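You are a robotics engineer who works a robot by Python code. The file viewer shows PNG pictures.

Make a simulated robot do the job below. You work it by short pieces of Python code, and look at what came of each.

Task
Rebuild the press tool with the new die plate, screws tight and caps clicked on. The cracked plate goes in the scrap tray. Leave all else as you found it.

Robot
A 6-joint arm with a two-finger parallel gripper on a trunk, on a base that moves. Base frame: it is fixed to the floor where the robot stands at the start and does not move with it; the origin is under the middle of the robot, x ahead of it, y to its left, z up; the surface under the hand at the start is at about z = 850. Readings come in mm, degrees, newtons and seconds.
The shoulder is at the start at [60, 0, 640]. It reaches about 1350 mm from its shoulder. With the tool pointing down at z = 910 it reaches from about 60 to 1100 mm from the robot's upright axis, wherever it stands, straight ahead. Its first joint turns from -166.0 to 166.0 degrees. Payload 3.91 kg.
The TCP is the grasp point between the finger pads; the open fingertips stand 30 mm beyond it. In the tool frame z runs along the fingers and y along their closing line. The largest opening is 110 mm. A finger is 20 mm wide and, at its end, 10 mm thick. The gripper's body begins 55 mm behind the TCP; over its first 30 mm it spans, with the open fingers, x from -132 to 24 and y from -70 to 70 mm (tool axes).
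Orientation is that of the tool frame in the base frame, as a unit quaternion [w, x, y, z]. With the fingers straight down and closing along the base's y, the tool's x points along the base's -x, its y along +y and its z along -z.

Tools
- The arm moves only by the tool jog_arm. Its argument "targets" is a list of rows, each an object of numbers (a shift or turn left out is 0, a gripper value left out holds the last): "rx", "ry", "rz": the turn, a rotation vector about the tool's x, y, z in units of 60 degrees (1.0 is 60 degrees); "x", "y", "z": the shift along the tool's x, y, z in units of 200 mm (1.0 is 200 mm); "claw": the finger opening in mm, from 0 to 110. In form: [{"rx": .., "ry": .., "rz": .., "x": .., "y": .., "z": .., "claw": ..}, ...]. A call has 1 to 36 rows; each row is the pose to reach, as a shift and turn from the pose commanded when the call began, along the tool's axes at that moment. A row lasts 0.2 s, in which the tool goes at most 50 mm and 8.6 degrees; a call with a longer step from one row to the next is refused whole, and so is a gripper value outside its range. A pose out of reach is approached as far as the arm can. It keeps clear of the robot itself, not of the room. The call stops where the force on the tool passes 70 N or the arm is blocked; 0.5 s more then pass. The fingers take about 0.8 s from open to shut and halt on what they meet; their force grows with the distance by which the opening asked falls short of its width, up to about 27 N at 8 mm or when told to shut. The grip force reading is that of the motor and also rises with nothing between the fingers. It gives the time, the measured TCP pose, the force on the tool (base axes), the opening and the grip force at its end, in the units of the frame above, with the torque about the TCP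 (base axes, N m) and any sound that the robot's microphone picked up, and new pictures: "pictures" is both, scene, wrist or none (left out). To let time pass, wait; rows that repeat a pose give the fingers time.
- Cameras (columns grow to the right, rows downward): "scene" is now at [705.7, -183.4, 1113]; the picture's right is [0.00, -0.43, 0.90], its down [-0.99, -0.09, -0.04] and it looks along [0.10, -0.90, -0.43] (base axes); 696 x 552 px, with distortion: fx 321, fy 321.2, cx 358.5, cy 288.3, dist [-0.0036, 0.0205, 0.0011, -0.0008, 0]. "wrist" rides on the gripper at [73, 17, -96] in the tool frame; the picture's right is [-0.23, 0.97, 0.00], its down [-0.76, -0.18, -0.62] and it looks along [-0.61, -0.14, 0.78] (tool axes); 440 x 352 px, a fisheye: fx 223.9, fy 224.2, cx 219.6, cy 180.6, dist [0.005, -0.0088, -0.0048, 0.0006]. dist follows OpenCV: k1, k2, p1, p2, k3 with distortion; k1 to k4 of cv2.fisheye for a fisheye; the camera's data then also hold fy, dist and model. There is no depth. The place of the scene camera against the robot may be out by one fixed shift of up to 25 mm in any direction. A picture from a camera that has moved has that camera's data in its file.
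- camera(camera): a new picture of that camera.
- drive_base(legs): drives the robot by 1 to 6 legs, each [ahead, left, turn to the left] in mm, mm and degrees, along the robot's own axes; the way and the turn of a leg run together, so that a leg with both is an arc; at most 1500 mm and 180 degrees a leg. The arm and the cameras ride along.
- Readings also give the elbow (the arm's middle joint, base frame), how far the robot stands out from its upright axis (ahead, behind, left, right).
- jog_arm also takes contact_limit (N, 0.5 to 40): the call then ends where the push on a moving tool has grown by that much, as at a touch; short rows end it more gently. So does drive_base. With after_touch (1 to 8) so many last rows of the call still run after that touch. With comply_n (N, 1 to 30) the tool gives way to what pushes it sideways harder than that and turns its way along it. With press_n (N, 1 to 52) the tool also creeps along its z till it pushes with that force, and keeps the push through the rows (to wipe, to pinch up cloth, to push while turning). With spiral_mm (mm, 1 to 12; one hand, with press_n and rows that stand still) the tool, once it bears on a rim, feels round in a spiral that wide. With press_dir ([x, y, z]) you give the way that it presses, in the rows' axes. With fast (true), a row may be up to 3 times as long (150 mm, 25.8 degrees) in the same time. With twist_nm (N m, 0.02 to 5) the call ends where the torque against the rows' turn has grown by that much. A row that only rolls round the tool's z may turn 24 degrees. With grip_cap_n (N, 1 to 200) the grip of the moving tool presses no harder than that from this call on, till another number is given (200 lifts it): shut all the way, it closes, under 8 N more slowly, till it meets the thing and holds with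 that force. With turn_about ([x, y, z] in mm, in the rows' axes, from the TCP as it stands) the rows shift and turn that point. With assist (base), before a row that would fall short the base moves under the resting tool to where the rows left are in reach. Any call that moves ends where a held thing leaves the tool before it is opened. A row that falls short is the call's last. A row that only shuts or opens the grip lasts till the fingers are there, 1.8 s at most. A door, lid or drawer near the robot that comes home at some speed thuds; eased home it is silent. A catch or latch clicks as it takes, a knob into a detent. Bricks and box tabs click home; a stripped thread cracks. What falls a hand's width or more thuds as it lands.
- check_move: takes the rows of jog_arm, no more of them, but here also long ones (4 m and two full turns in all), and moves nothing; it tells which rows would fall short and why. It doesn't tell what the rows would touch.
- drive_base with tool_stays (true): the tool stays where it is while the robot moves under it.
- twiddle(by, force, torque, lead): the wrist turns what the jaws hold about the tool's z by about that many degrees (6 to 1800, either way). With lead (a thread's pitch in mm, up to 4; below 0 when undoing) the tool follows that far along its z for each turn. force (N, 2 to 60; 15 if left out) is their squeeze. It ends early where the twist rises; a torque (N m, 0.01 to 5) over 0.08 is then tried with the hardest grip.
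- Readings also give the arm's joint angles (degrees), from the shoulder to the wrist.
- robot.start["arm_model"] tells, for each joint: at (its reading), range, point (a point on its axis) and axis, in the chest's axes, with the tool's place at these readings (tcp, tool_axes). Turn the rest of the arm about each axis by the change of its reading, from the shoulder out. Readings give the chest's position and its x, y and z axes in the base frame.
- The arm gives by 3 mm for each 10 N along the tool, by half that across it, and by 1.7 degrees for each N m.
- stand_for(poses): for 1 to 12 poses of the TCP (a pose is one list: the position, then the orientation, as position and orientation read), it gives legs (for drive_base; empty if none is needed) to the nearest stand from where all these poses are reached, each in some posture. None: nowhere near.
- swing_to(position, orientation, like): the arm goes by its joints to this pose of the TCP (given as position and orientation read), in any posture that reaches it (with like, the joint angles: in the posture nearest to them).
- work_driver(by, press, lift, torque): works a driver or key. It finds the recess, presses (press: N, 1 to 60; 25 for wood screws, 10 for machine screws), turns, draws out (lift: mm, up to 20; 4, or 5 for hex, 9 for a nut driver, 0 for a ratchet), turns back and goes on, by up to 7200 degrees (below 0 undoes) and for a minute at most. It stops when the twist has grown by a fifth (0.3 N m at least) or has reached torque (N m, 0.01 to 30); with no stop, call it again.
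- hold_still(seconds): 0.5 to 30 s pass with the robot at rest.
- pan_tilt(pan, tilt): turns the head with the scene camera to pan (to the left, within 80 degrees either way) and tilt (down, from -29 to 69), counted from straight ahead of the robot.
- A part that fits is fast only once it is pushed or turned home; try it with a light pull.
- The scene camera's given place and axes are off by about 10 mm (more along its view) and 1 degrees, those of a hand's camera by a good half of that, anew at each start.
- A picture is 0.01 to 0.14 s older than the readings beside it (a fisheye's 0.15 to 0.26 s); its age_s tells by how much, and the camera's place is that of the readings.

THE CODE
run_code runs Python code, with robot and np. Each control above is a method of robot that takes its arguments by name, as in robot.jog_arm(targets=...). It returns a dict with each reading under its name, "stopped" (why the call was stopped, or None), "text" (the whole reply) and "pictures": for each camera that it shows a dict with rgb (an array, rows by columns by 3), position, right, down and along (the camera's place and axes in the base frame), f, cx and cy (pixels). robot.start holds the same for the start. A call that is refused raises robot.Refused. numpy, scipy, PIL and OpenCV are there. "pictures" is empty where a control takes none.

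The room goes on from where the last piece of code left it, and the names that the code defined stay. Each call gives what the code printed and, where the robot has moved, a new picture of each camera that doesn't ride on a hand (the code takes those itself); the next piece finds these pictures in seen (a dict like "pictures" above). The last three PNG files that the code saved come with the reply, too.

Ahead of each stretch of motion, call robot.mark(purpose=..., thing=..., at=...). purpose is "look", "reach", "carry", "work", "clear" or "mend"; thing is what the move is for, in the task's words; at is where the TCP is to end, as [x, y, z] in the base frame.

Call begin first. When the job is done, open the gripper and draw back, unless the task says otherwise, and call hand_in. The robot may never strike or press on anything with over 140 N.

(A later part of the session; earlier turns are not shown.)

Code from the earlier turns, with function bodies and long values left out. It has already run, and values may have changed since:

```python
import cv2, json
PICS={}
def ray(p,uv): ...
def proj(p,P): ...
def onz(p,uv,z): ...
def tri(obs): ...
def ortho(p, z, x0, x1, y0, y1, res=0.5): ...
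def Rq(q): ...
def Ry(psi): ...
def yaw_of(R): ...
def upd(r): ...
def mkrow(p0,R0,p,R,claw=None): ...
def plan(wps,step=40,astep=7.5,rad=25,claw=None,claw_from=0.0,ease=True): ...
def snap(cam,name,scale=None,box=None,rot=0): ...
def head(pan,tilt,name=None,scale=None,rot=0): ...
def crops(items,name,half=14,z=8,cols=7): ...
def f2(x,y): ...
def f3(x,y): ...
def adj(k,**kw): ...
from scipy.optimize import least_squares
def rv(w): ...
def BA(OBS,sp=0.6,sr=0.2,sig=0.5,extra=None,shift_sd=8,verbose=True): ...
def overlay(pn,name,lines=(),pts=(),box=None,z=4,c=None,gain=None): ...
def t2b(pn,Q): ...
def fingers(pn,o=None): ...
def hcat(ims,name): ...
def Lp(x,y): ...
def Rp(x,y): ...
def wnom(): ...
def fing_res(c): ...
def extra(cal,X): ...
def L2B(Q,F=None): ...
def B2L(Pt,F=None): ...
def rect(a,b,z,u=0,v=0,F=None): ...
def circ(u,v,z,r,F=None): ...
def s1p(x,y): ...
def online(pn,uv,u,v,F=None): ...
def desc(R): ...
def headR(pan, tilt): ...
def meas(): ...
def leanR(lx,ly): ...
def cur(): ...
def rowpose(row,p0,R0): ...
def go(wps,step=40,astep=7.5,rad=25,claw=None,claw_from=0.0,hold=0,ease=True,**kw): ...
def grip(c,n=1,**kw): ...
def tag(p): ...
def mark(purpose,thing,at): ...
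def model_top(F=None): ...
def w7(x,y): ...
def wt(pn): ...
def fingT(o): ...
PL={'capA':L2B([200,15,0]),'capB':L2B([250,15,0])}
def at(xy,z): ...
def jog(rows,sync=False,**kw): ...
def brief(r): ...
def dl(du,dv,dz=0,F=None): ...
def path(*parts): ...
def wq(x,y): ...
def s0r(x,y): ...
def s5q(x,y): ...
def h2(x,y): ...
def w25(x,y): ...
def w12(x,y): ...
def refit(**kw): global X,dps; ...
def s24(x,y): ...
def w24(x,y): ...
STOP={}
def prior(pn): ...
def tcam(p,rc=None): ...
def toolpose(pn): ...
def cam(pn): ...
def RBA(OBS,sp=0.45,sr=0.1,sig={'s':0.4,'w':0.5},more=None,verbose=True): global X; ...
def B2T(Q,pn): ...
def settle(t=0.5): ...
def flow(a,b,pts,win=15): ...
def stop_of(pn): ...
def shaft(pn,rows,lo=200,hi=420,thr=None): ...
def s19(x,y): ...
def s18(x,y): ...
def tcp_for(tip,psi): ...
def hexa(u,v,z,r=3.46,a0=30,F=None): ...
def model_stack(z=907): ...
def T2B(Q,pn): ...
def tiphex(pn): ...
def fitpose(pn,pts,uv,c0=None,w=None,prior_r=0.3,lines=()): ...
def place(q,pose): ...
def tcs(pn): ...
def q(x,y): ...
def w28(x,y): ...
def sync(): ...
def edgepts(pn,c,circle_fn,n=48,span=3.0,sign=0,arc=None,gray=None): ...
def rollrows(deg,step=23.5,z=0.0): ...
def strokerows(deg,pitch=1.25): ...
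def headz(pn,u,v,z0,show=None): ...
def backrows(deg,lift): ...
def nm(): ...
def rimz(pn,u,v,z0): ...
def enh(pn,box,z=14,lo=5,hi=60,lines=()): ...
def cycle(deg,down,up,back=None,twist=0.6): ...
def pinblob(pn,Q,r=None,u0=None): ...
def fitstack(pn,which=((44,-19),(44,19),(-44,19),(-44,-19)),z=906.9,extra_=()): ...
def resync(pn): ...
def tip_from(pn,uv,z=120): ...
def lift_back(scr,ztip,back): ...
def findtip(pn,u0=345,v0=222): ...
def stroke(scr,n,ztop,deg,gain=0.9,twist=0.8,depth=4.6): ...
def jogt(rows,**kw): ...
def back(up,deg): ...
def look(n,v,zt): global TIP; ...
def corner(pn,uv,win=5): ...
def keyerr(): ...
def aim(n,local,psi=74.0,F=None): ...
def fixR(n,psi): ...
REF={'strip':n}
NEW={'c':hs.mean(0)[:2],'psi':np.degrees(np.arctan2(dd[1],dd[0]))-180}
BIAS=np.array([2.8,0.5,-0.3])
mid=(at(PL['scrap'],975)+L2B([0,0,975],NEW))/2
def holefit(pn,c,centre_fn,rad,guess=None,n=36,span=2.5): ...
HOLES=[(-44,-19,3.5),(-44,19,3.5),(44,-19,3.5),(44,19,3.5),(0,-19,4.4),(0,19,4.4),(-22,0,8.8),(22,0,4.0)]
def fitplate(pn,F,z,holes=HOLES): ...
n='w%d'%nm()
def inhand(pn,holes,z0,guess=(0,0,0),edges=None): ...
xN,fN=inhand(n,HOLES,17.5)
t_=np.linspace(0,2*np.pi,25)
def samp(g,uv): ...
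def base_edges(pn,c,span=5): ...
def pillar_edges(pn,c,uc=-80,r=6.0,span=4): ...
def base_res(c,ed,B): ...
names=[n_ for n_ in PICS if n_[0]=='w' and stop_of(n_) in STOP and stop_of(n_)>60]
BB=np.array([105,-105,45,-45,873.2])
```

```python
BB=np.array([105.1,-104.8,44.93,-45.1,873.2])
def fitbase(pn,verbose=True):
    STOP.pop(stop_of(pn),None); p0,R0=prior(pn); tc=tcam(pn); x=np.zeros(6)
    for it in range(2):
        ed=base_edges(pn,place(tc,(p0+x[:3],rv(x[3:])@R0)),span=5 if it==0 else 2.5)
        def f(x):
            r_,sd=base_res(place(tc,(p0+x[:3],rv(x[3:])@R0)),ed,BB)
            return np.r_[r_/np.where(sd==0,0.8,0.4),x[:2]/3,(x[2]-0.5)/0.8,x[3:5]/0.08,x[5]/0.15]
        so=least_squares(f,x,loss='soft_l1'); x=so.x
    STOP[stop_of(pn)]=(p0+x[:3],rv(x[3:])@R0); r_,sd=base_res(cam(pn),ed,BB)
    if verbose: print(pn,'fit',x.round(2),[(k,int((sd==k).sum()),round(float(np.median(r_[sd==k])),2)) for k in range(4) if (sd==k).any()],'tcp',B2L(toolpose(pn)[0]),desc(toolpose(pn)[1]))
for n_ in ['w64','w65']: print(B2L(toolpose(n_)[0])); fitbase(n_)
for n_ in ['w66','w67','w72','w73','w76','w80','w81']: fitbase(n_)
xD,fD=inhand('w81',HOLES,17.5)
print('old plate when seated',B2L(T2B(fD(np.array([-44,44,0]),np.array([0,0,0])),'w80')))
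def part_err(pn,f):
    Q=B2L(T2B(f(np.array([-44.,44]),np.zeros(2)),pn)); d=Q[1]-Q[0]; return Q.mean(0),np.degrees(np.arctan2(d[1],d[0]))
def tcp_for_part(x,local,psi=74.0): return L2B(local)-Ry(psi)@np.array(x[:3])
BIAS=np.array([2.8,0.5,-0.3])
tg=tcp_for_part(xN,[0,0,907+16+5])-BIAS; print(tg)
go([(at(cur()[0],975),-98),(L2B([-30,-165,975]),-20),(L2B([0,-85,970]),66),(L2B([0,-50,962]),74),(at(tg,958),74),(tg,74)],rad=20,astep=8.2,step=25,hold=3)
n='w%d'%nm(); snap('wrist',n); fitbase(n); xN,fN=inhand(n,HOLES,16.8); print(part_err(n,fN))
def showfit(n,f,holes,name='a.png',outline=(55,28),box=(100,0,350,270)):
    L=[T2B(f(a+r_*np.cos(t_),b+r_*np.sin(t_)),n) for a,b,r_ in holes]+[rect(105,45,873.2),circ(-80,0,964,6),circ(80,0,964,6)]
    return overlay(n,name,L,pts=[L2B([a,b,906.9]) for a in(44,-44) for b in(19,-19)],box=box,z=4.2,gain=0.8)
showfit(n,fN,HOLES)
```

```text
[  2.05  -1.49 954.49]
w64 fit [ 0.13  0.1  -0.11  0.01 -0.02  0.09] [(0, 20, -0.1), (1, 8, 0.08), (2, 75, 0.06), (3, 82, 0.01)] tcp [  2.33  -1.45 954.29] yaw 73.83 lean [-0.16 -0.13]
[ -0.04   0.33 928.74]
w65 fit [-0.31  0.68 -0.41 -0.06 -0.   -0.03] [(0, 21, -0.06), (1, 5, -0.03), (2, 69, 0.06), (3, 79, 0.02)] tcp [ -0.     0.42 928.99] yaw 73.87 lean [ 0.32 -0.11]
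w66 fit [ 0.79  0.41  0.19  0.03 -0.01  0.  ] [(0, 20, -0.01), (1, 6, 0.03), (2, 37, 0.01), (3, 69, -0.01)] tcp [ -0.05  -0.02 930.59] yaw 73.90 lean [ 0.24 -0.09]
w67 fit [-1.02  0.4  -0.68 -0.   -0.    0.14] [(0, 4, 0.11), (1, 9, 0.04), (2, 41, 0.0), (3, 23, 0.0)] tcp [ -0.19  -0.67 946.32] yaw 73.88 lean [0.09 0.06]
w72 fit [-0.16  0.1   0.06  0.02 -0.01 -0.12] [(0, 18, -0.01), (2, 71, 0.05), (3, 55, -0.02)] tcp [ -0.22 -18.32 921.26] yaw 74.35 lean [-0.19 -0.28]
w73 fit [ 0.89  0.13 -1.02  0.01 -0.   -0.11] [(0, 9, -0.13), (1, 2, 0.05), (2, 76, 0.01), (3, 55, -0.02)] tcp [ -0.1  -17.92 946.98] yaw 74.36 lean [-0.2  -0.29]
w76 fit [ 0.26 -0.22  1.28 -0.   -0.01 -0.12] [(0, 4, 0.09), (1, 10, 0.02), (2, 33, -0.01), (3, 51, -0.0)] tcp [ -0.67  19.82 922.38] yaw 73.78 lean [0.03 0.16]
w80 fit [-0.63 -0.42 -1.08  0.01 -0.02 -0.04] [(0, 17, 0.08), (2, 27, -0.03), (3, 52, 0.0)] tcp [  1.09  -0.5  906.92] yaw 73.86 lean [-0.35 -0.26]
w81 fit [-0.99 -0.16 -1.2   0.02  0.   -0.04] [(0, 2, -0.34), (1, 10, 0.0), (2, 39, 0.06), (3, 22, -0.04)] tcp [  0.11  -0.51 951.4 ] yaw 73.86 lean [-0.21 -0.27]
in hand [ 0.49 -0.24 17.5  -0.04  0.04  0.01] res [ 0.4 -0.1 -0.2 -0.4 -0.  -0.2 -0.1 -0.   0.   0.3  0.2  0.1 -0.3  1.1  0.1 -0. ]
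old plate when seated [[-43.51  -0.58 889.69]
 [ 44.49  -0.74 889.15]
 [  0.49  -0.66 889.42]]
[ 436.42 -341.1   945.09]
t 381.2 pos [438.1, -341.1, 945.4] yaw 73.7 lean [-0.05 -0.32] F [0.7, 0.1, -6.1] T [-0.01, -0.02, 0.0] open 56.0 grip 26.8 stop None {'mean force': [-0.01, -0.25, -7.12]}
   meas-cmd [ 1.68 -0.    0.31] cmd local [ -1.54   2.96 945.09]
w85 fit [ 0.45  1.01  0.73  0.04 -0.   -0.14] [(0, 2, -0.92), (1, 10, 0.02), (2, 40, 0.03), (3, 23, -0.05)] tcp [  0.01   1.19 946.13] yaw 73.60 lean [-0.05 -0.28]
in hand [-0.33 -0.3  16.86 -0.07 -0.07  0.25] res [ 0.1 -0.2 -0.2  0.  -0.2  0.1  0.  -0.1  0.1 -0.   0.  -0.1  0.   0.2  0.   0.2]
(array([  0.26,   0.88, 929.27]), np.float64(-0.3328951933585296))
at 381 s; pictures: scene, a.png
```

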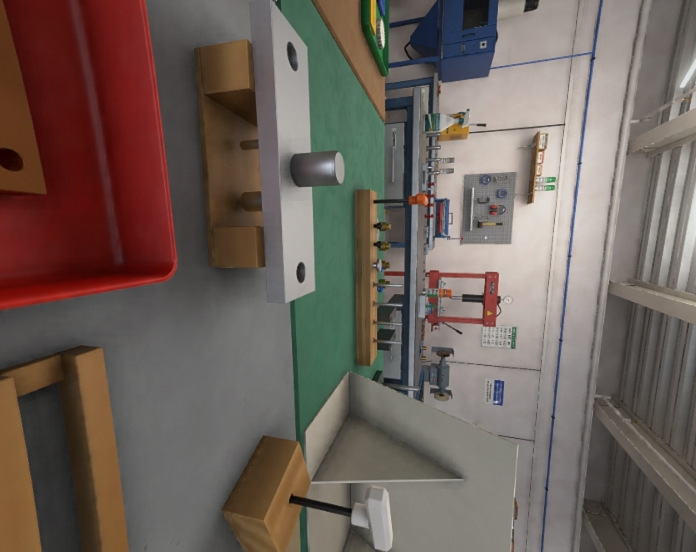

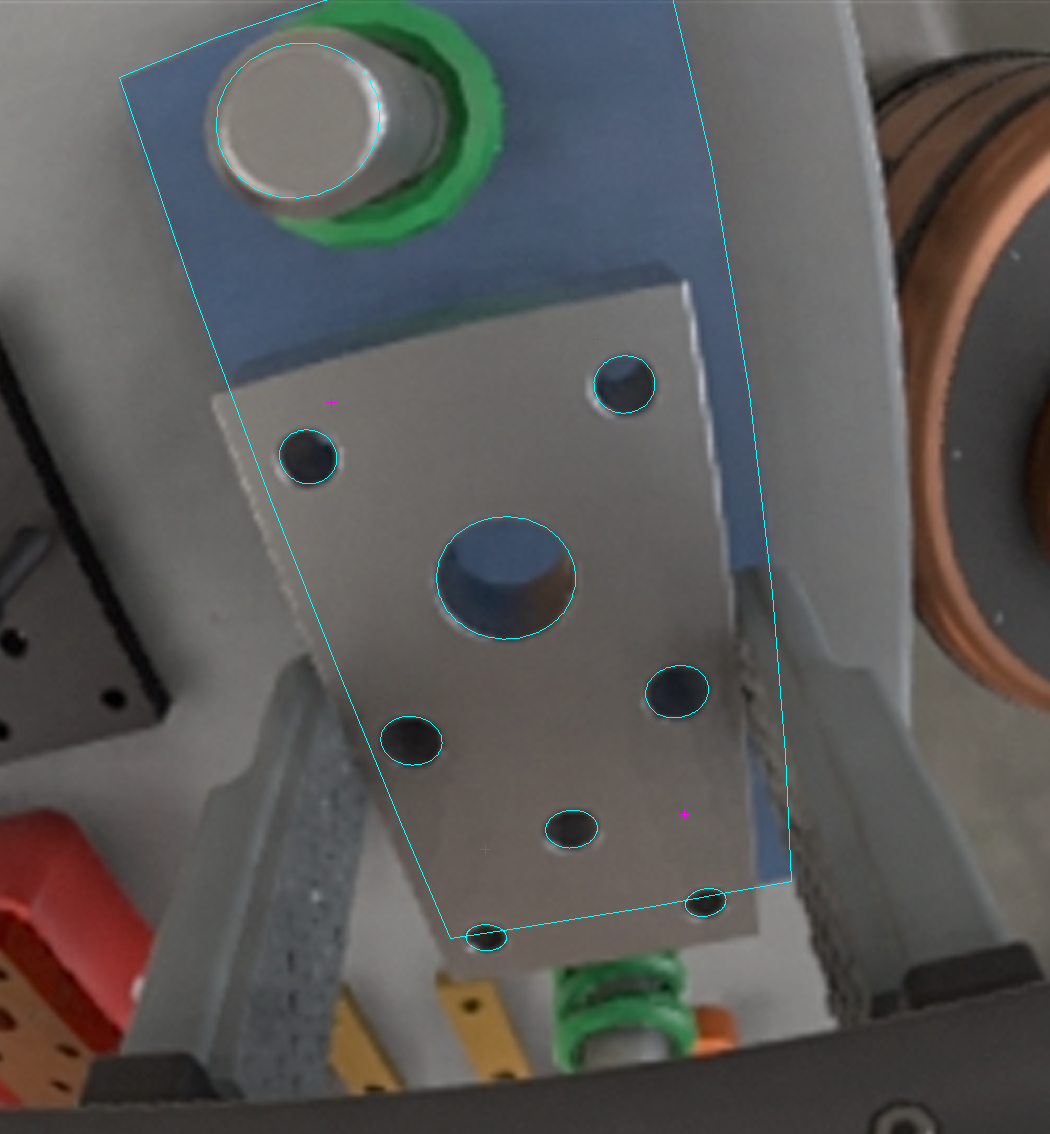

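```python
def correct(n,f,local,dz,gain=1.0,level=True):
    c_,a=part_err(n,f); d=dl(local[0]-c_[0],local[1]-c_[1])*gain; R=cur()[1]
    Rt=toolpose(n)[1]; Rn=(Ry(yaw_of(Rt)-a*gain)@Rt.T@R) if level else rv([0,0,-a*gain])@R
    return (cur()[0]+d+[0,0,dz],Rn)
go([correct(n,fN,(0,0),-4.0)],step=2.5,ease=False,hold=3)
n='w%d'%nm(); snap('wrist',n); fitbase(n); e,a=part_err(n,fN); print(e,a)
if np.hypot(*e[:2])>0.7:
    go([correct(n,fN,(0,0),-0.7,0.8,False)],ease=False,hold=3)
    n='w%d'%nm(); snap('wrist',n); fitbase(n); e,a=part_err(n,fN); print(e,a)
p1,R1=correct(n,fN,(0,0),-1.5,0.6,False)
r=go([(p1,R1),(at(p1,p1[2]-40),None)],step=3,rad=0,ease=False,contact_limit=9)
n='w%d'%nm(); snap('wrist',n); fitbase(n); print(part_err(n,fN)); showfit(n,fN,HOLES)
```

```text
t 382.3 pos [438.0, -340.3, 942.3] yaw 73.7 lean [0.07 0.48] F [0.6, 0.1, -6.6] T [-0.06, -0.02, -0.01] open 56.0 grip 26.8 stop None {'mean force': [0.24, 0.02, -7.07]}
   meas-cmd [0.81 1.29 1.21] cmd local [ -1.8    2.08 941.09]
w86 fit [ 1.01 -1.15  0.11  0.01 -0.    0.11] [(0, 2, -0.08), (1, 10, 0.03), (2, 36, 0.04), (3, 23, 0.0)] tcp [ -1.17   0.38 942.41] yaw 73.85 lean [0.07 0.49]
[ -0.69   0.1  925.56] -0.08407827929527406
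t 385.8 pos [438.8, -341.5, 906.5] yaw 73.9 lean [-0.05  0.25] F [-0.6, 0.0, -5.6] T [-0.09, 0.1, -0.06] open 56.0 grip 27.3 stop stopped in row 14: the force on the tool changed by as much as was asked; the commanded pose now lies on the row's line, as far along as the tool got {}
   meas-cmd [ 1.43 -0.29  0.  ] cmd local [ -1.39   2.02 906.5 ]
w87 fit [ 0.75  1.2  -0.34  0.02 -0.02 -0.12] [(0, 16, -0.01), (2, 30, 0.03), (3, 50, -0.02)] tcp [  0.09   0.17 906.16] yaw 73.78 lean [-0.03  0.27]
(array([  0.5 ,  -0.09, 889.3 ]), np.float64(-0.1553240427060468))
at 386 s; pictures: scene, a.png
```

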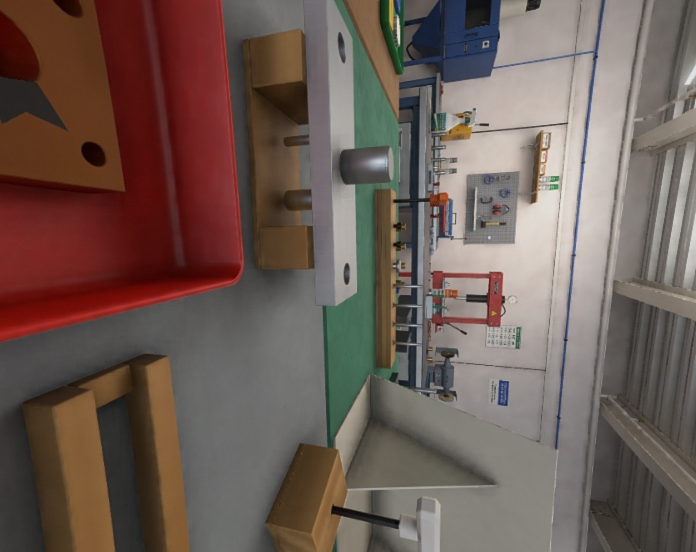

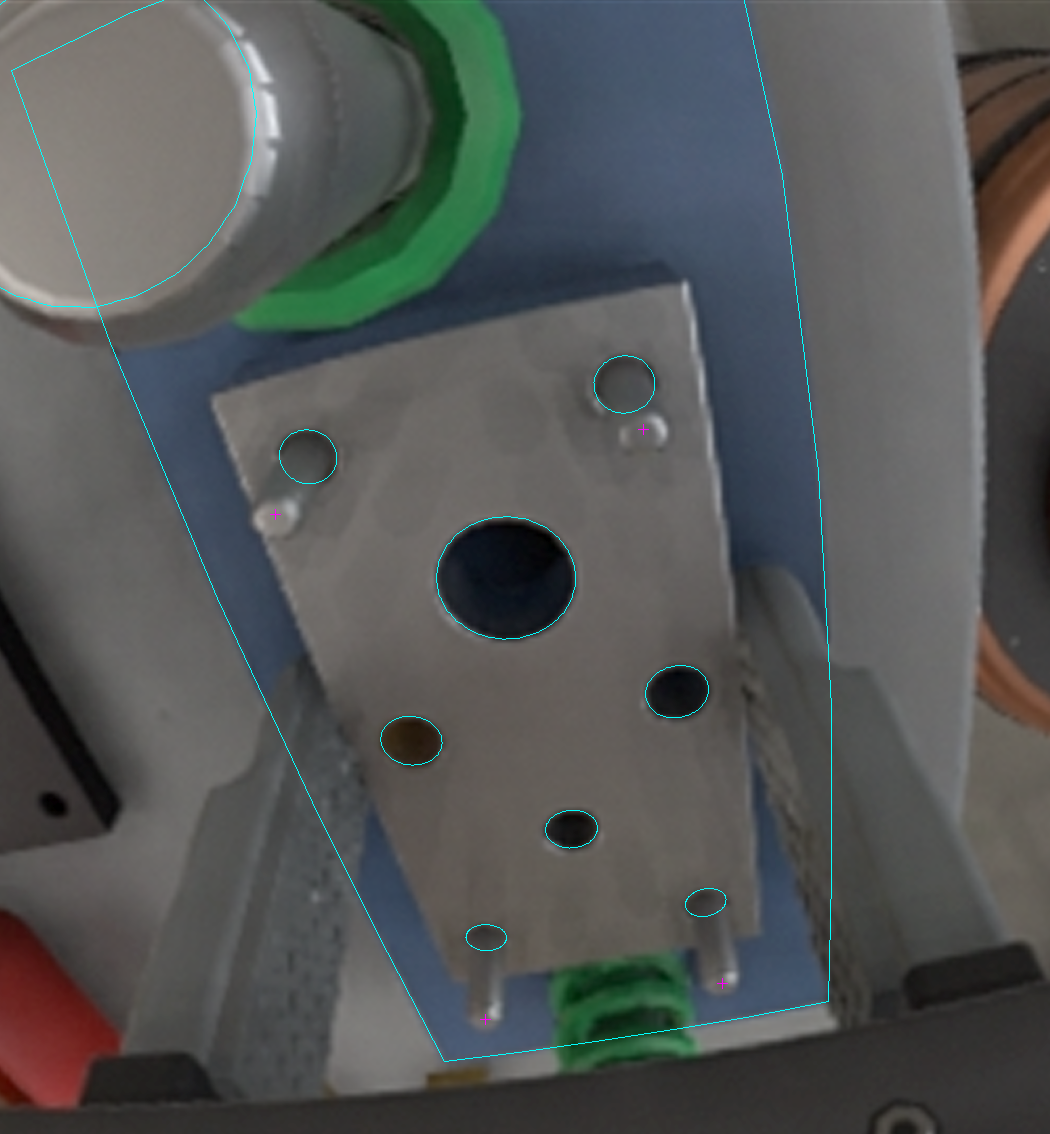

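```python
jog([dict(z=2/200),dict(z=3.5/200),dict(z=3.5/200)])
mark('clear','new die plate',at(cur()[0],950))
jog([dict(z=-1.5/200,claw=70)])
mark('reach','guide strip',PL['gL'])
go([(at(cur()[0],955),74),(L2B([0,-65,955])-BIAS,74),(at(PL['gL'],950),74),(at(PL['gL'],900),74)],rad=22,step=35,claw=32,claw_from=0.35,hold=2)
n='w%d'%nm(); snap('wrist',n)
SH_=[(-44,0,3.5),(44,0,3.5),(0,0,4.4)]
xs,fs=inhand(n,SH_,42)
overlay(n,'a.png',[fs(a+r_*np.cos(t_),b+r_*np.sin(t_)) for a,b,r_ in SH_]+fingT(32),box=(120,30,340,270),z=4.5,gain=0.8,c=tcam(n))
```

```text
t 386.5 pos [438.7, -341.2, 906.5] yaw 73.9 lean [-0.05  0.25] F [-1.7, -0.2, 2.9] T [0.03, 0.33, 0.01] open 56.0 grip 27.5 stop None {}
   meas-cmd [ 1.33 -0.01  3.5 ] cmd local [ -1.37   2.02 903.  ]
t 387.2 pos [440.0, -340.6, 904.1] yaw 73.9 lean [-0.05  0.25] F [-1.2, -0.5, 3.7] T [-0.07, -0.11, -0.01] open 69.6 grip 0.2 stop None {}
   meas-cmd [ 2.63  0.6  -0.4 ] cmd local [ -1.38   2.02 904.5 ]
t 389.9 pos [547.0, -161.2, 899.0] yaw 73.9 lean [-0.05 -0.32] F [0.1, 0.5, 0.3] T [0.01, 0.03, 0.01] open 32.1 grip 0.0 stop None {'mean force': [0.7, 0.13, -0.86]}
   meas-cmd [ 2.2   1.31 -1.  ] cmd local [200. -52. 900.]
in hand [-0.7  -0.94 47.32 -0.08  0.    0.03] res [ 0.  -0.1  0.1 -0.  -0.1  0.2]
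at 390 s; pictures: scene, a.png
```

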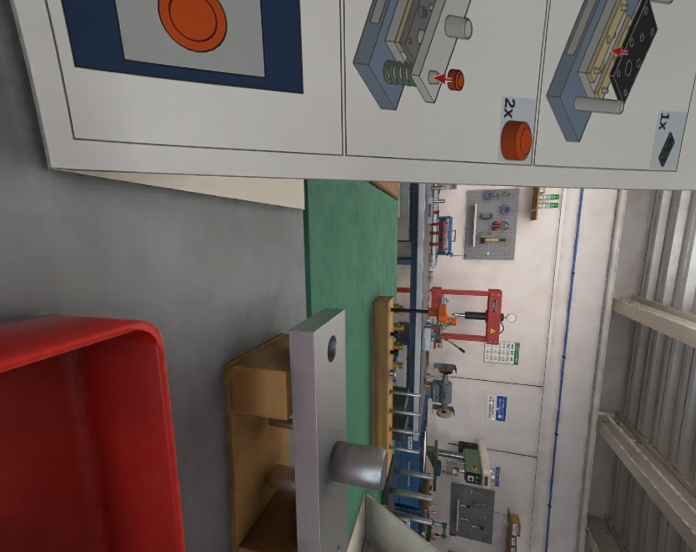

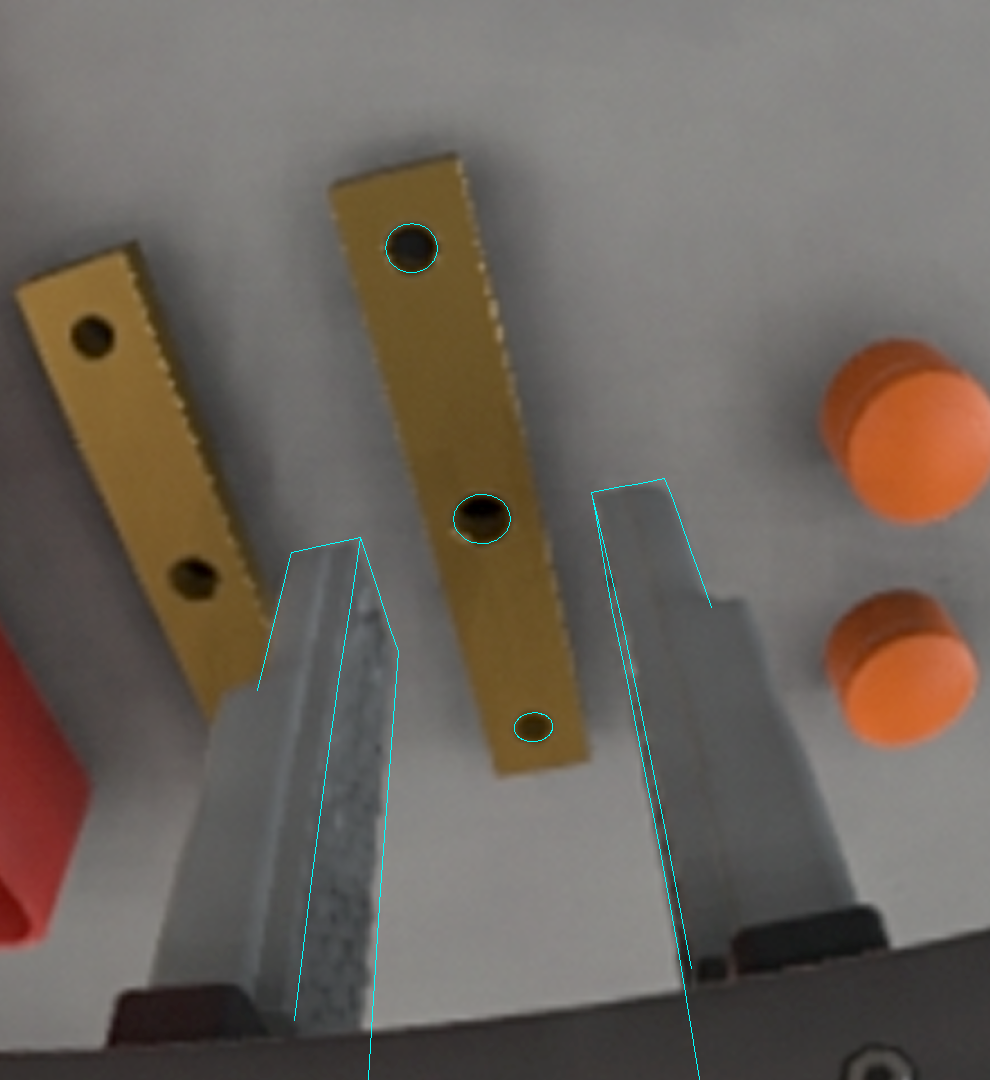

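```python
go([(at(cur()[0]+dl(0.3,-0.5),882.2),None)],step=10)
grip(0,n=3)
mark('carry','guide strip',L2B([0,19,921]))
tg=L2B([0,19,943])-BIAS
go([(at(cur()[0],953),74),(L2B([0,-62,955])-BIAS,74),(at(tg,953),74),(tg,74)],rad=22,step=30,hold=4)
n='w%d'%nm(); snap('wrist',n); fitbase(n); xs,fs=inhand(n,SH_,23.5); print(part_err(n,fs)); showfit(n,fs,SH_)
```

```text
t 391.0 pos [547.6, -162.1, 880.9] yaw 73.9 lean [-0.05 -0.32] F [0.9, 0.7, 0.8] T [0.0, 0.01, 0.0] open 32.1 grip 0.0 stop None {}
   meas-cmd [ 2.23  0.26 -1.3 ] cmd local [200.3 -52.5 882.2]
t 392.0 pos [547.6, -162.4, 880.5] yaw 73.9 lean [-0.11 -0.23] F [0.0, 0.2, -0.3] T [0.09, -0.05, -0.01] open 17.7 grip 27.1 stop None {'mean force': [0.02, -0.19, 0.46]}
   meas-cmd [ 2.23 -0.04 -1.7 ] cmd local [200.3 -52.5 882.2]
t 395.5 pos [422.4, -334.1, 940.5] yaw 73.9 lean [-0.09 -0.07] F [-0.2, 0.7, -1.0] T [0.04, -0.02, 0.02] open 17.7 grip 26.9 stop None {'mean force': [0.03, -0.03, -1.28]}
   meas-cmd [ 3.77  1.6  -2.8 ] cmd local [ -1.25  21.55 943.3 ]
w89 fit [-0.23  0.17  1.09  0.   -0.01 -0.08] [(1, 8, -0.04), (2, 40, -0.01), (3, 52, -0.04)] tcp [  1.42  18.63 941.59] yaw 73.82 lean [-0.09 -0.07]
in hand [-0.09 -0.17 22.92  0.05 -0.    0.18] res [ 0.1  0.1  0.2  0.2 -3.9 -2.5]
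(array([  1.48,  18.49, 918.66]), np.float64(-0.22997218406738484))
at 396 s; pictures: scene, a.png
```

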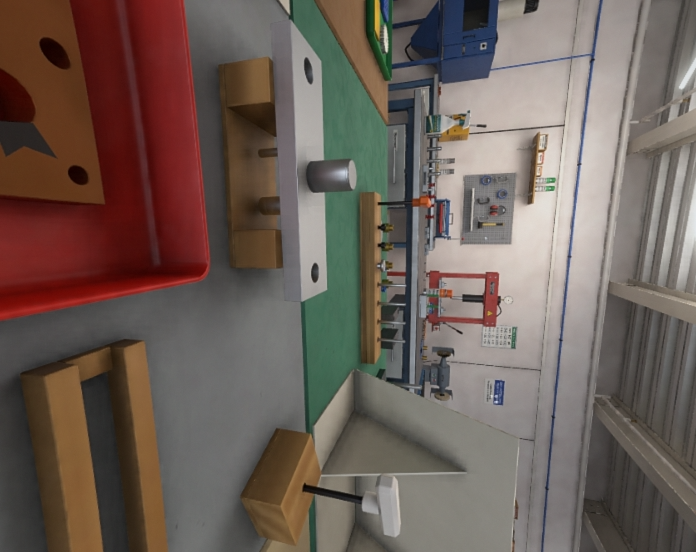

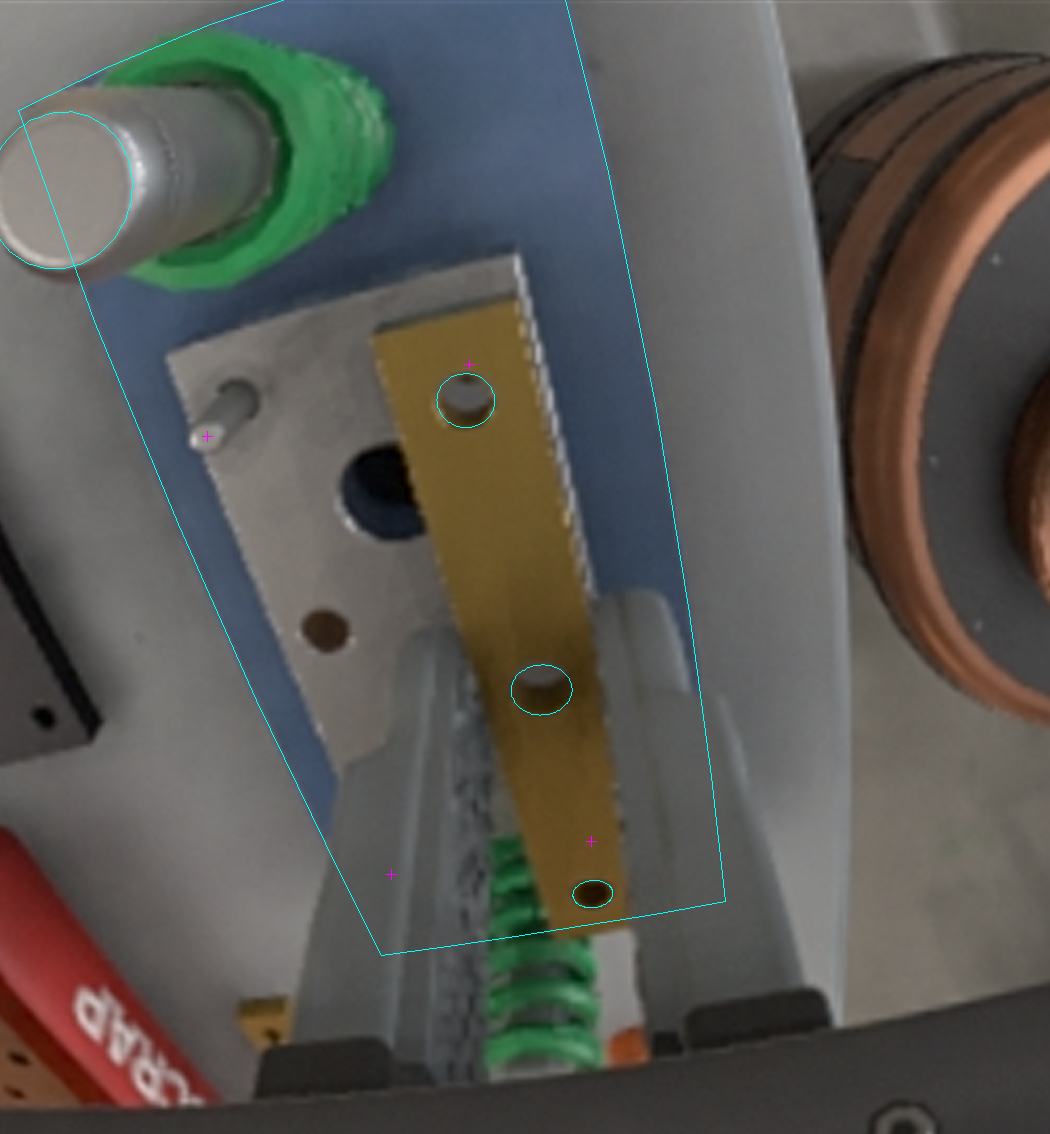

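```python
def insert(n,f,local,dz1,travel,limit,step=3,tol=0.7):
    go([correct(n,f,local,dz1,1.0,False)],step=2.5,ease=False,hold=3)
    n='w%d'%nm(); snap('wrist',n); fitbase(n); e,a=part_err(n,f); print(e,a)
    if np.hypot(e[0]-local[0],e[1]-local[1])>tol:
        go([correct(n,f,local,-0.3,0.8,False)],ease=False,hold=3)
        n='w%d'%nm(); snap('wrist',n); fitbase(n); e,a=part_err(n,f); print(e,a)
    p1,R1=correct(n,f,local,-1.5,0.6,False)
    r=go([(p1,R1),(at(p1,p1[2]-travel),None)],step=step,rad=0,ease=False,contact_limit=limit)
    n='w%d'%nm(); snap('wrist',n); fitbase(n); print(part_err(n,f)); return n
n=insert(n,fs,(0,19),-2,24,5); showfit(n,fs,SH_)
```

```text
t 396.6 pos [420.6, -336.1, 939.7] yaw 73.9 lean [-0.09 -0.07] F [-0.9, 0.5, -1.8] T [0.04, 0.02, -0.01] open 17.7 grip 26.8 stop None {'mean force': [0.46, -0.06, -1.49]}
   meas-cmd [ 2.87  0.87 -1.6 ] cmd local [ -2.73  22.06 941.3 ]
w90 fit [ 0.4  -0.11  0.72 -0.   -0.   -0.17] [(1, 18, 0.02), (2, 36, -0.0), (3, 51, -0.0)] tcp [ -1.1   19.13 940.42] yaw 73.73 lean [-0.09 -0.07]
[ -1.05  18.99 917.5 ] -0.3206161226547763
t 397.5 pos [421.5, -335.9, 939.5] yaw 74.3 lean [-0.09 -0.07] F [-0.6, -0.9, -1.0] T [-0.01, 0.0, 0.01] open 17.7 grip 27.2 stop None {'mean force': [-0.08, 0.1, -1.04]}
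   meas-cmd [ 3.55  0.27 -1.5 ] cmd local [ -1.89  22.07 941.  ]
w91 fit [-0.26  0.12  0.17 -0.    0.   -0.08] [(1, 17, 0.09), (2, 36, 0.0), (3, 51, -0.02)] tcp [ -0.61  19.02 939.67] yaw 74.23 lean [-0.09 -0.07]
[ -0.56  18.88 916.75] 0.17716692493901487
t 399.9 pos [420.9, -334.7, 920.6] yaw 74.1 lean [ 0.23 -0.11] F [0.1, 0.1, -1.8] T [0.0, 0.0, 0.01] open 17.7 grip 27.4 stop stopped in row 9: the force on the tool changed by as much as was asked; the commanded pose now lies on the row's line, as far along as the tool got {}
   meas-cmd [2.93 1.12 0.  ] cmd local [ -1.55  22.15 920.6 ]
w92 fit [-0.32 -0.06  0.69 -0.02 -0.01 -0.01] [(0, 4, 0.56), (1, 10, -0.07), (2, 35, -0.03), (3, 51, 0.01)] tcp [  0.19  19.93 921.29] yaw 74.05 lean [ 0.24 -0.14]
(array([  0.25,  19.66, 898.37]), np.float64(-0.0030867832098718747))
at 400 s; pictures: scene, a.png
```

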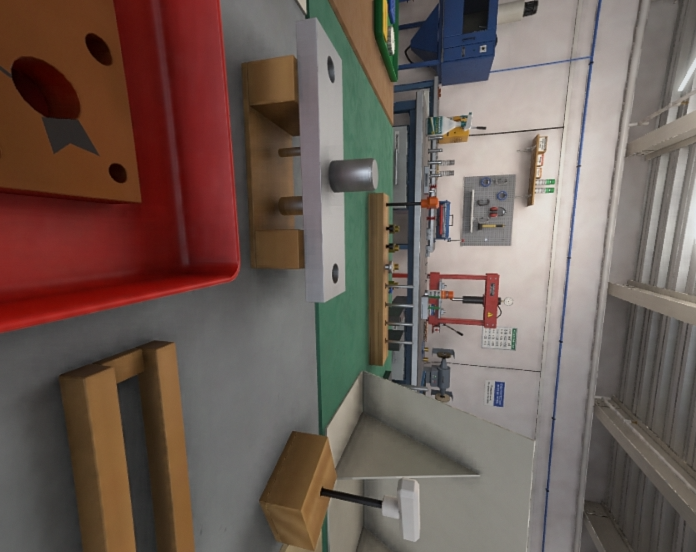

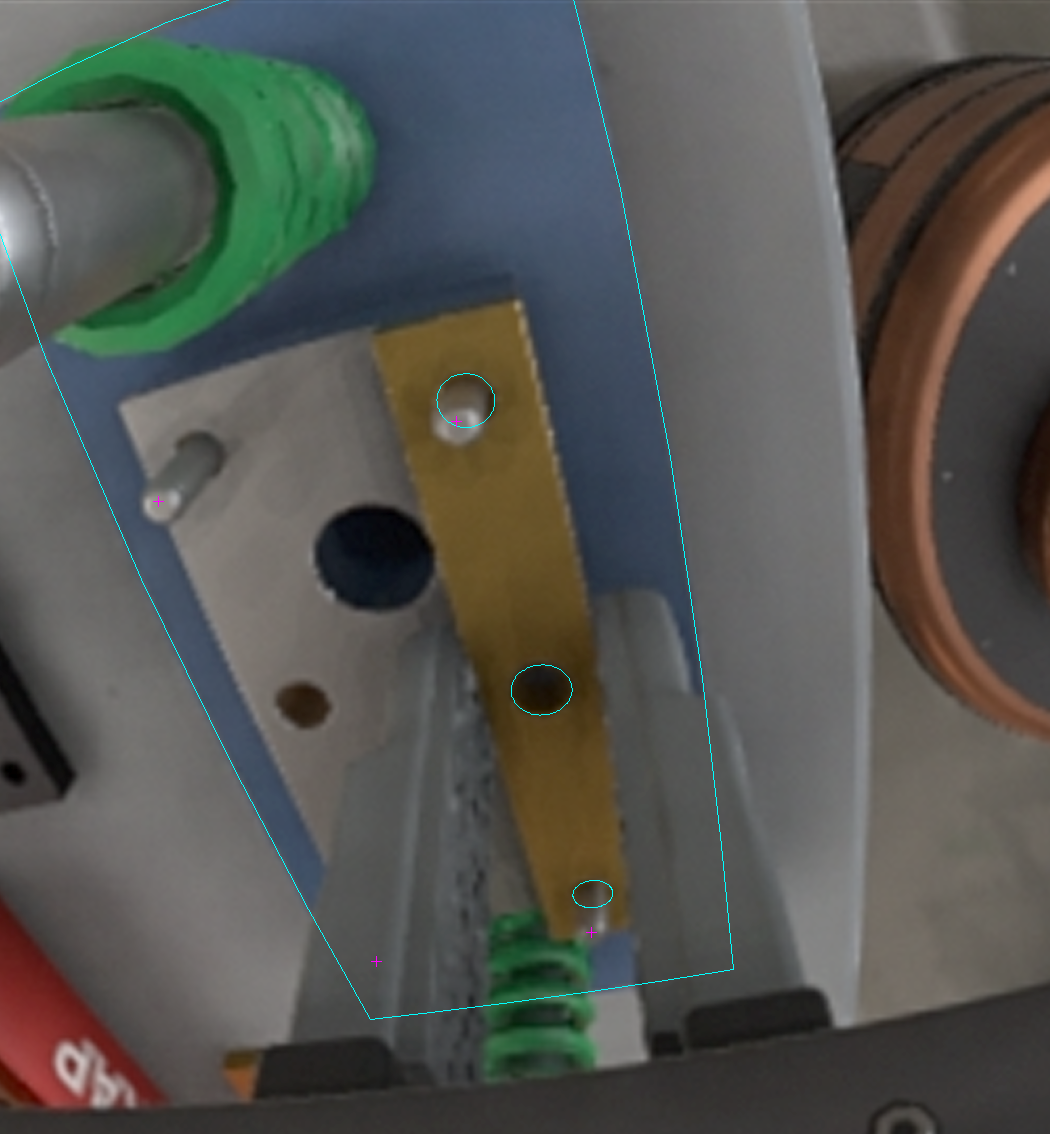

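```python
mark('clear','guide strip',at(cur()[0],950))
jog([dict(y=-0.5/200),dict(y=-0.5/200),dict(y=-0.5/200,claw=28)])
mark('reach','guide strip',PL['gR'])
go([(at(cur()[0],955),74),(L2B([0,-75,955])-BIAS,74),(at(PL['gR'],950),74),(at(PL['gR'],895),74)],rad=22,step=35,claw=32,claw_from=0.35)
go([(at(PL['gR'],882.4),74)],step=7,ease=False)
grip(0,n=3)
mark('carry','guide strip',L2B([0,-19,921]))
BIAS=np.array([3.1,0.9,-1.5])
tg=L2B([0,-19,942])-BIAS
go([(at(cur()[0],950),74),(L2B([0,-80,952])-BIAS,74),(at(tg,952),74),(tg,74)],rad=25,step=30,hold=4)
n='w%d'%nm(); snap('wrist',n); fitbase(n); xs,fs=inhand(n,SH_,23); print(part_err(n,fs)); showfit(n,fs,SH_,box=(120,0,370,270))
```

```text
t 400.7 pos [421.0, -334.9, 920.4] yaw 74.1 lean [ 0.16 -0.02] F [-0.5, -0.5, 0.3] T [-0.01, 0.01, 0.02] open 27.6 grip 0.0 stop None {'mean force': [0.38, 0.14, 0.28]}
   meas-cmd [ 2.55  1.06 -0.2 ] cmd local [ -1.55  21.65 920.6 ]
t 403.6 pos [594.2, -176.4, 895.9] yaw 73.6 lean [ 0.16 -0.02] F [1.1, 0.7, 0.2] T [-0.02, -0.01, 0.02] open 31.6 grip 0.0 stop None {}
   meas-cmd [ 3.26 -0.66  0.9 ] cmd local [ 200. -100.  895.]
t 404.5 pos [594.7, -175.2, 882.9] yaw 73.6 lean [ 0.32 -0.05] F [-0.9, -0.6, -0.2] T [-0.03, -0.01, 0.02] open 31.6 grip 0.1 stop None {}
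   meas-cmd [3.76 0.54 0.5 ] cmd local [ 200.  -100.   882.4]
t 405.4 pos [594.8, -175.0, 882.7] yaw 73.6 lean [ 0.32 -0.05] F [-0.6, 0.1, 0.0] T [-0.1, 0.02, -0.04] open 17.8 grip 27.3 stop None {'mean force': [0.06, -0.17, 0.48]}
   meas-cmd [3.86 0.74 0.3 ] cmd local [ 200.  -100.   882.4]
t 408.7 pos [456.4, -346.8, 944.8] yaw 73.6 lean [ 0.16 -0.02] F [0.2, -1.0, -1.7] T [0.04, 0.03, -0.01] open 17.8 grip 27.0 stop None {'mean force': [-0.26, 0.09, -1.67]}
   meas-cmd [ 1.55 -0.23  1.3 ] cmd local [ -1.72 -16.27 943.5 ]
w93 fit [ 1.36  0.3   0.01  0.04 -0.01 -0.09] [(0, 10, 0.03), (1, 3, 0.0), (2, 75, -0.01), (3, 57, -0.04)] tcp [ -0.85 -19.04 944.81] yaw 73.49 lean [0.17 0.01]
in hand [-0.16 -0.28 26.09 -0.13  0.    0.2 ] res [-0.1  0.1 -0.1  0.4  0.4 -0.6]
(array([ -0.67, -19.39, 918.71]), np.float64(-0.3759874850851305))
at 409 s; pictures: scene, a.png
```

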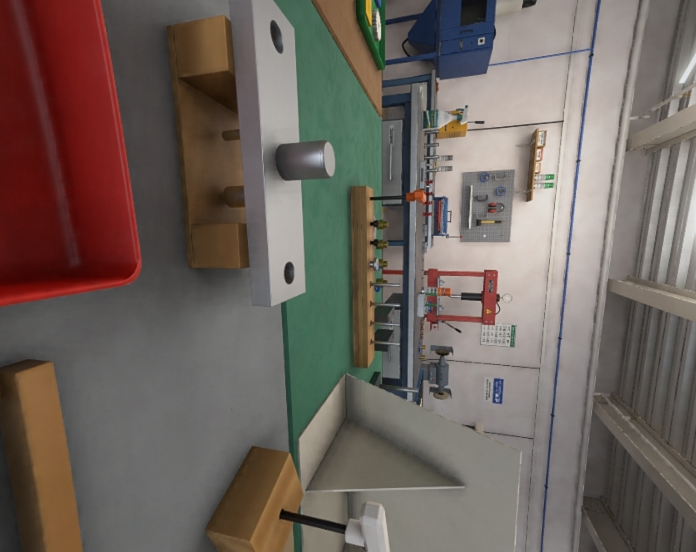

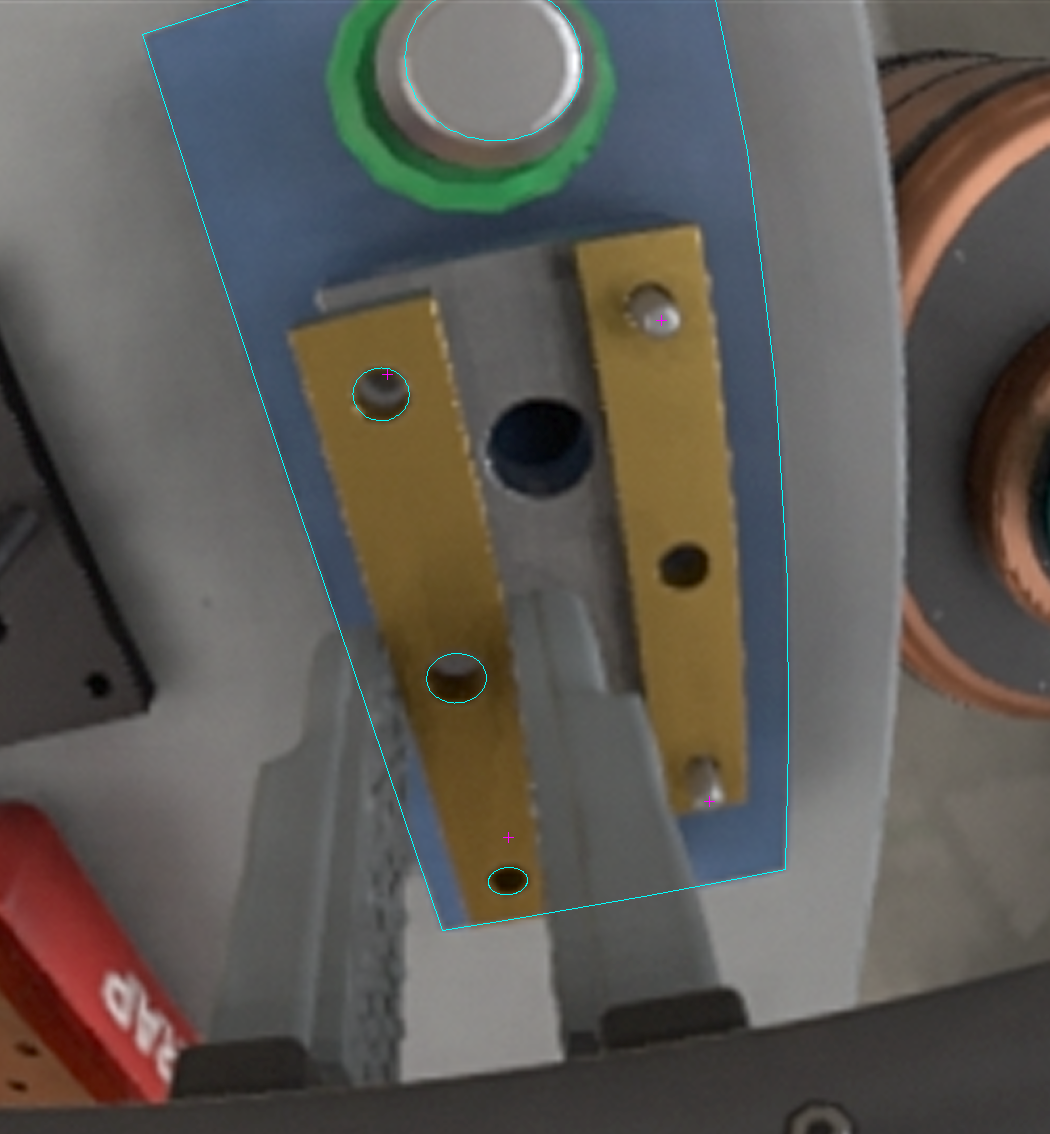

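```python
n=insert(n,fs,(0,-19),-2,24,5); showfit(n,fs,SH_,box=(120,0,370,270))
```

```text
t 409.6 pos [458.2, -344.7, 940.8] yaw 74.1 lean [0.09 0.07] F [-0.7, -0.2, -0.7] T [-0.01, 0.01, -0.01] open 17.8 grip 27.3 stop None {'mean force': [0.3, -0.49, -0.92]}
   meas-cmd [ 3.54  1.12 -0.7 ] cmd local [ -1.05 -15.87 941.5 ]
w94 fit [-1.18 -0.98  2.21  0.05 -0.01 -0.03] [(0, 10, -0.02), (1, 2, -0.01), (2, 75, -0.03), (3, 54, 0.01)] tcp [ -0.27 -18.11 943.01] yaw 74.03 lean [0.1  0.12]
[ -0.05 -18.42 916.92] 0.16049036296509156
t 411.3 pos [456.8, -345.5, 930.3] yaw 73.9 lean [ 0.07 -0.09] F [-0.2, -2.3, -1.2] T [-0.07, 0.03, 0.0] open 17.8 grip 26.9 stop stopped in row 6: the force on the tool changed by as much as was asked; the commanded pose now lies on the row's line, as far along as the tool got {}
   meas-cmd [1.79 0.38 0.  ] cmd local [ -1.02 -16.22 930.3 ]
w95 fit [ 0.6   0.7   0.45  0.02 -0.03  0.  ] [(0, 19, 0.07), (2, 75, -0.02), (3, 57, -0.05)] tcp [  0.68 -18.23 930.75] yaw 73.90 lean [ 0.1  -0.07]
(array([  0.82, -18.56, 904.66]), np.float64(0.03840477760892818))
at 411 s; pictures: scene, a.png
```

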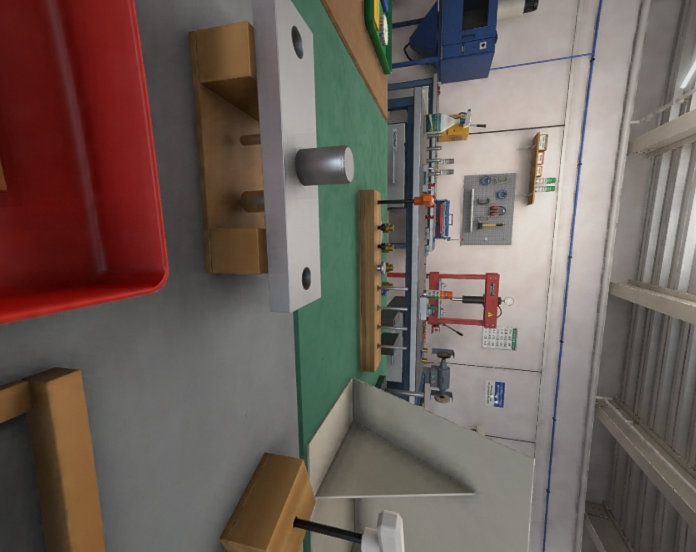

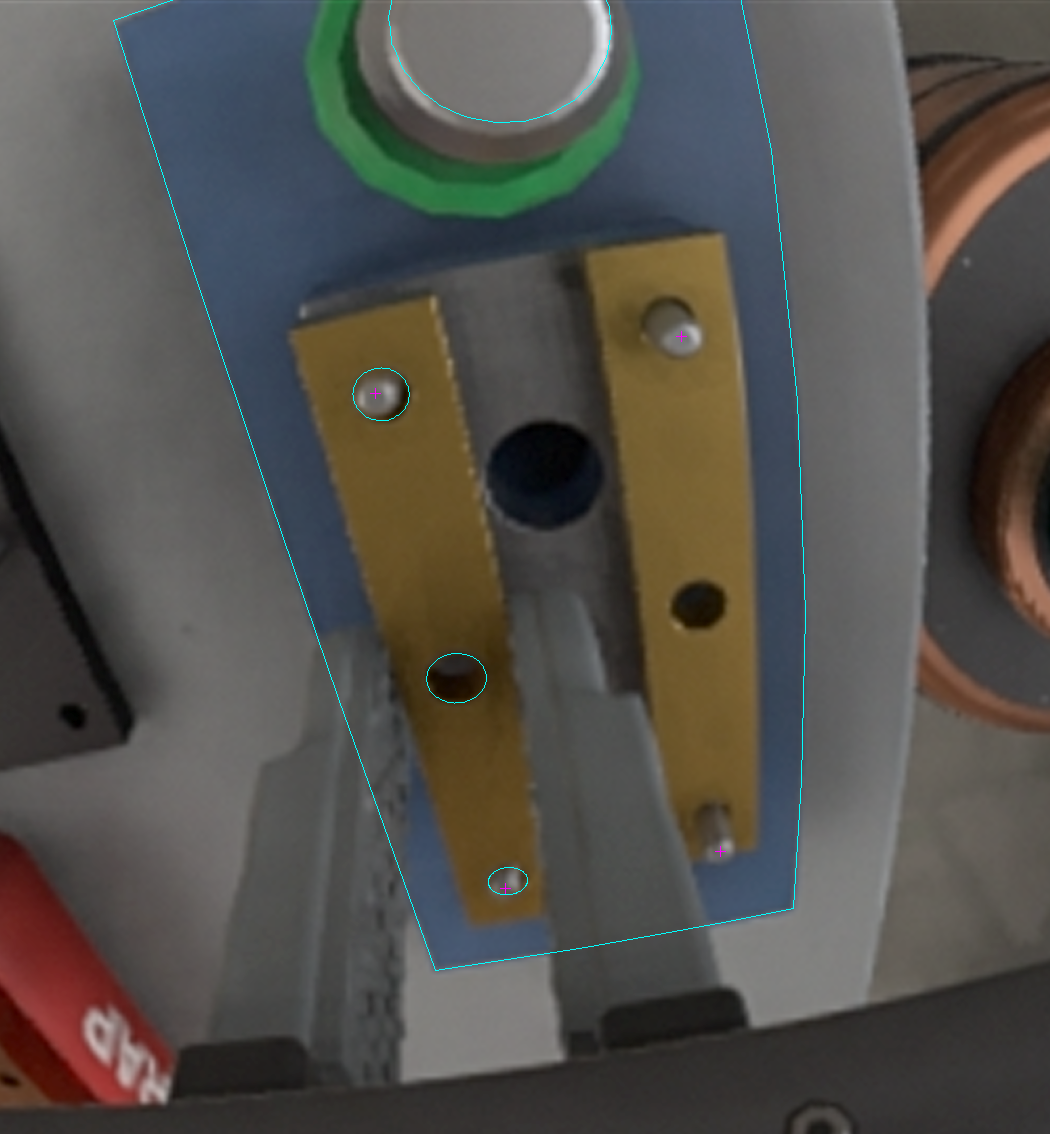

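```python
p1,R1=correct(n,fs,(0,-19),-1.5,0.9,False)
r=go([(p1,R1),(at(p1,p1[2]-9),None)],step=2.5,rad=0,ease=False,contact_limit=7)
n='w%d'%nm(); snap('wrist',n); fitbase(n); print(part_err(n,fs)); showfit(n,fs,SH_,box=(120,0,370,270))
```

```text
t 412.5 pos [456.7, -346.8, 923.9] yaw 74.1 lean [ 0.16 -0.02] F [-0.4, 0.5, 0.9] T [-0.14, 0.05, 0.01] open 17.8 grip 26.7 stop None {}
   meas-cmd [ 1.52 -0.1   4.1 ] cmd local [ -1.76 -16.62 919.8 ]
w96 fit [ 0.4   0.75  1.68  0.04 -0.02 -0.09] [(0, 19, -0.1), (1, 1, 0.29), (2, 75, -0.01), (3, 54, -0.01)] tcp [ -0.6  -18.28 925.58] yaw 73.97 lean [0.18 0.01]
(array([ -0.42, -18.64, 899.48]), np.float64(0.10496130771753436))
at 413 s; pictures: scene, a.png
```

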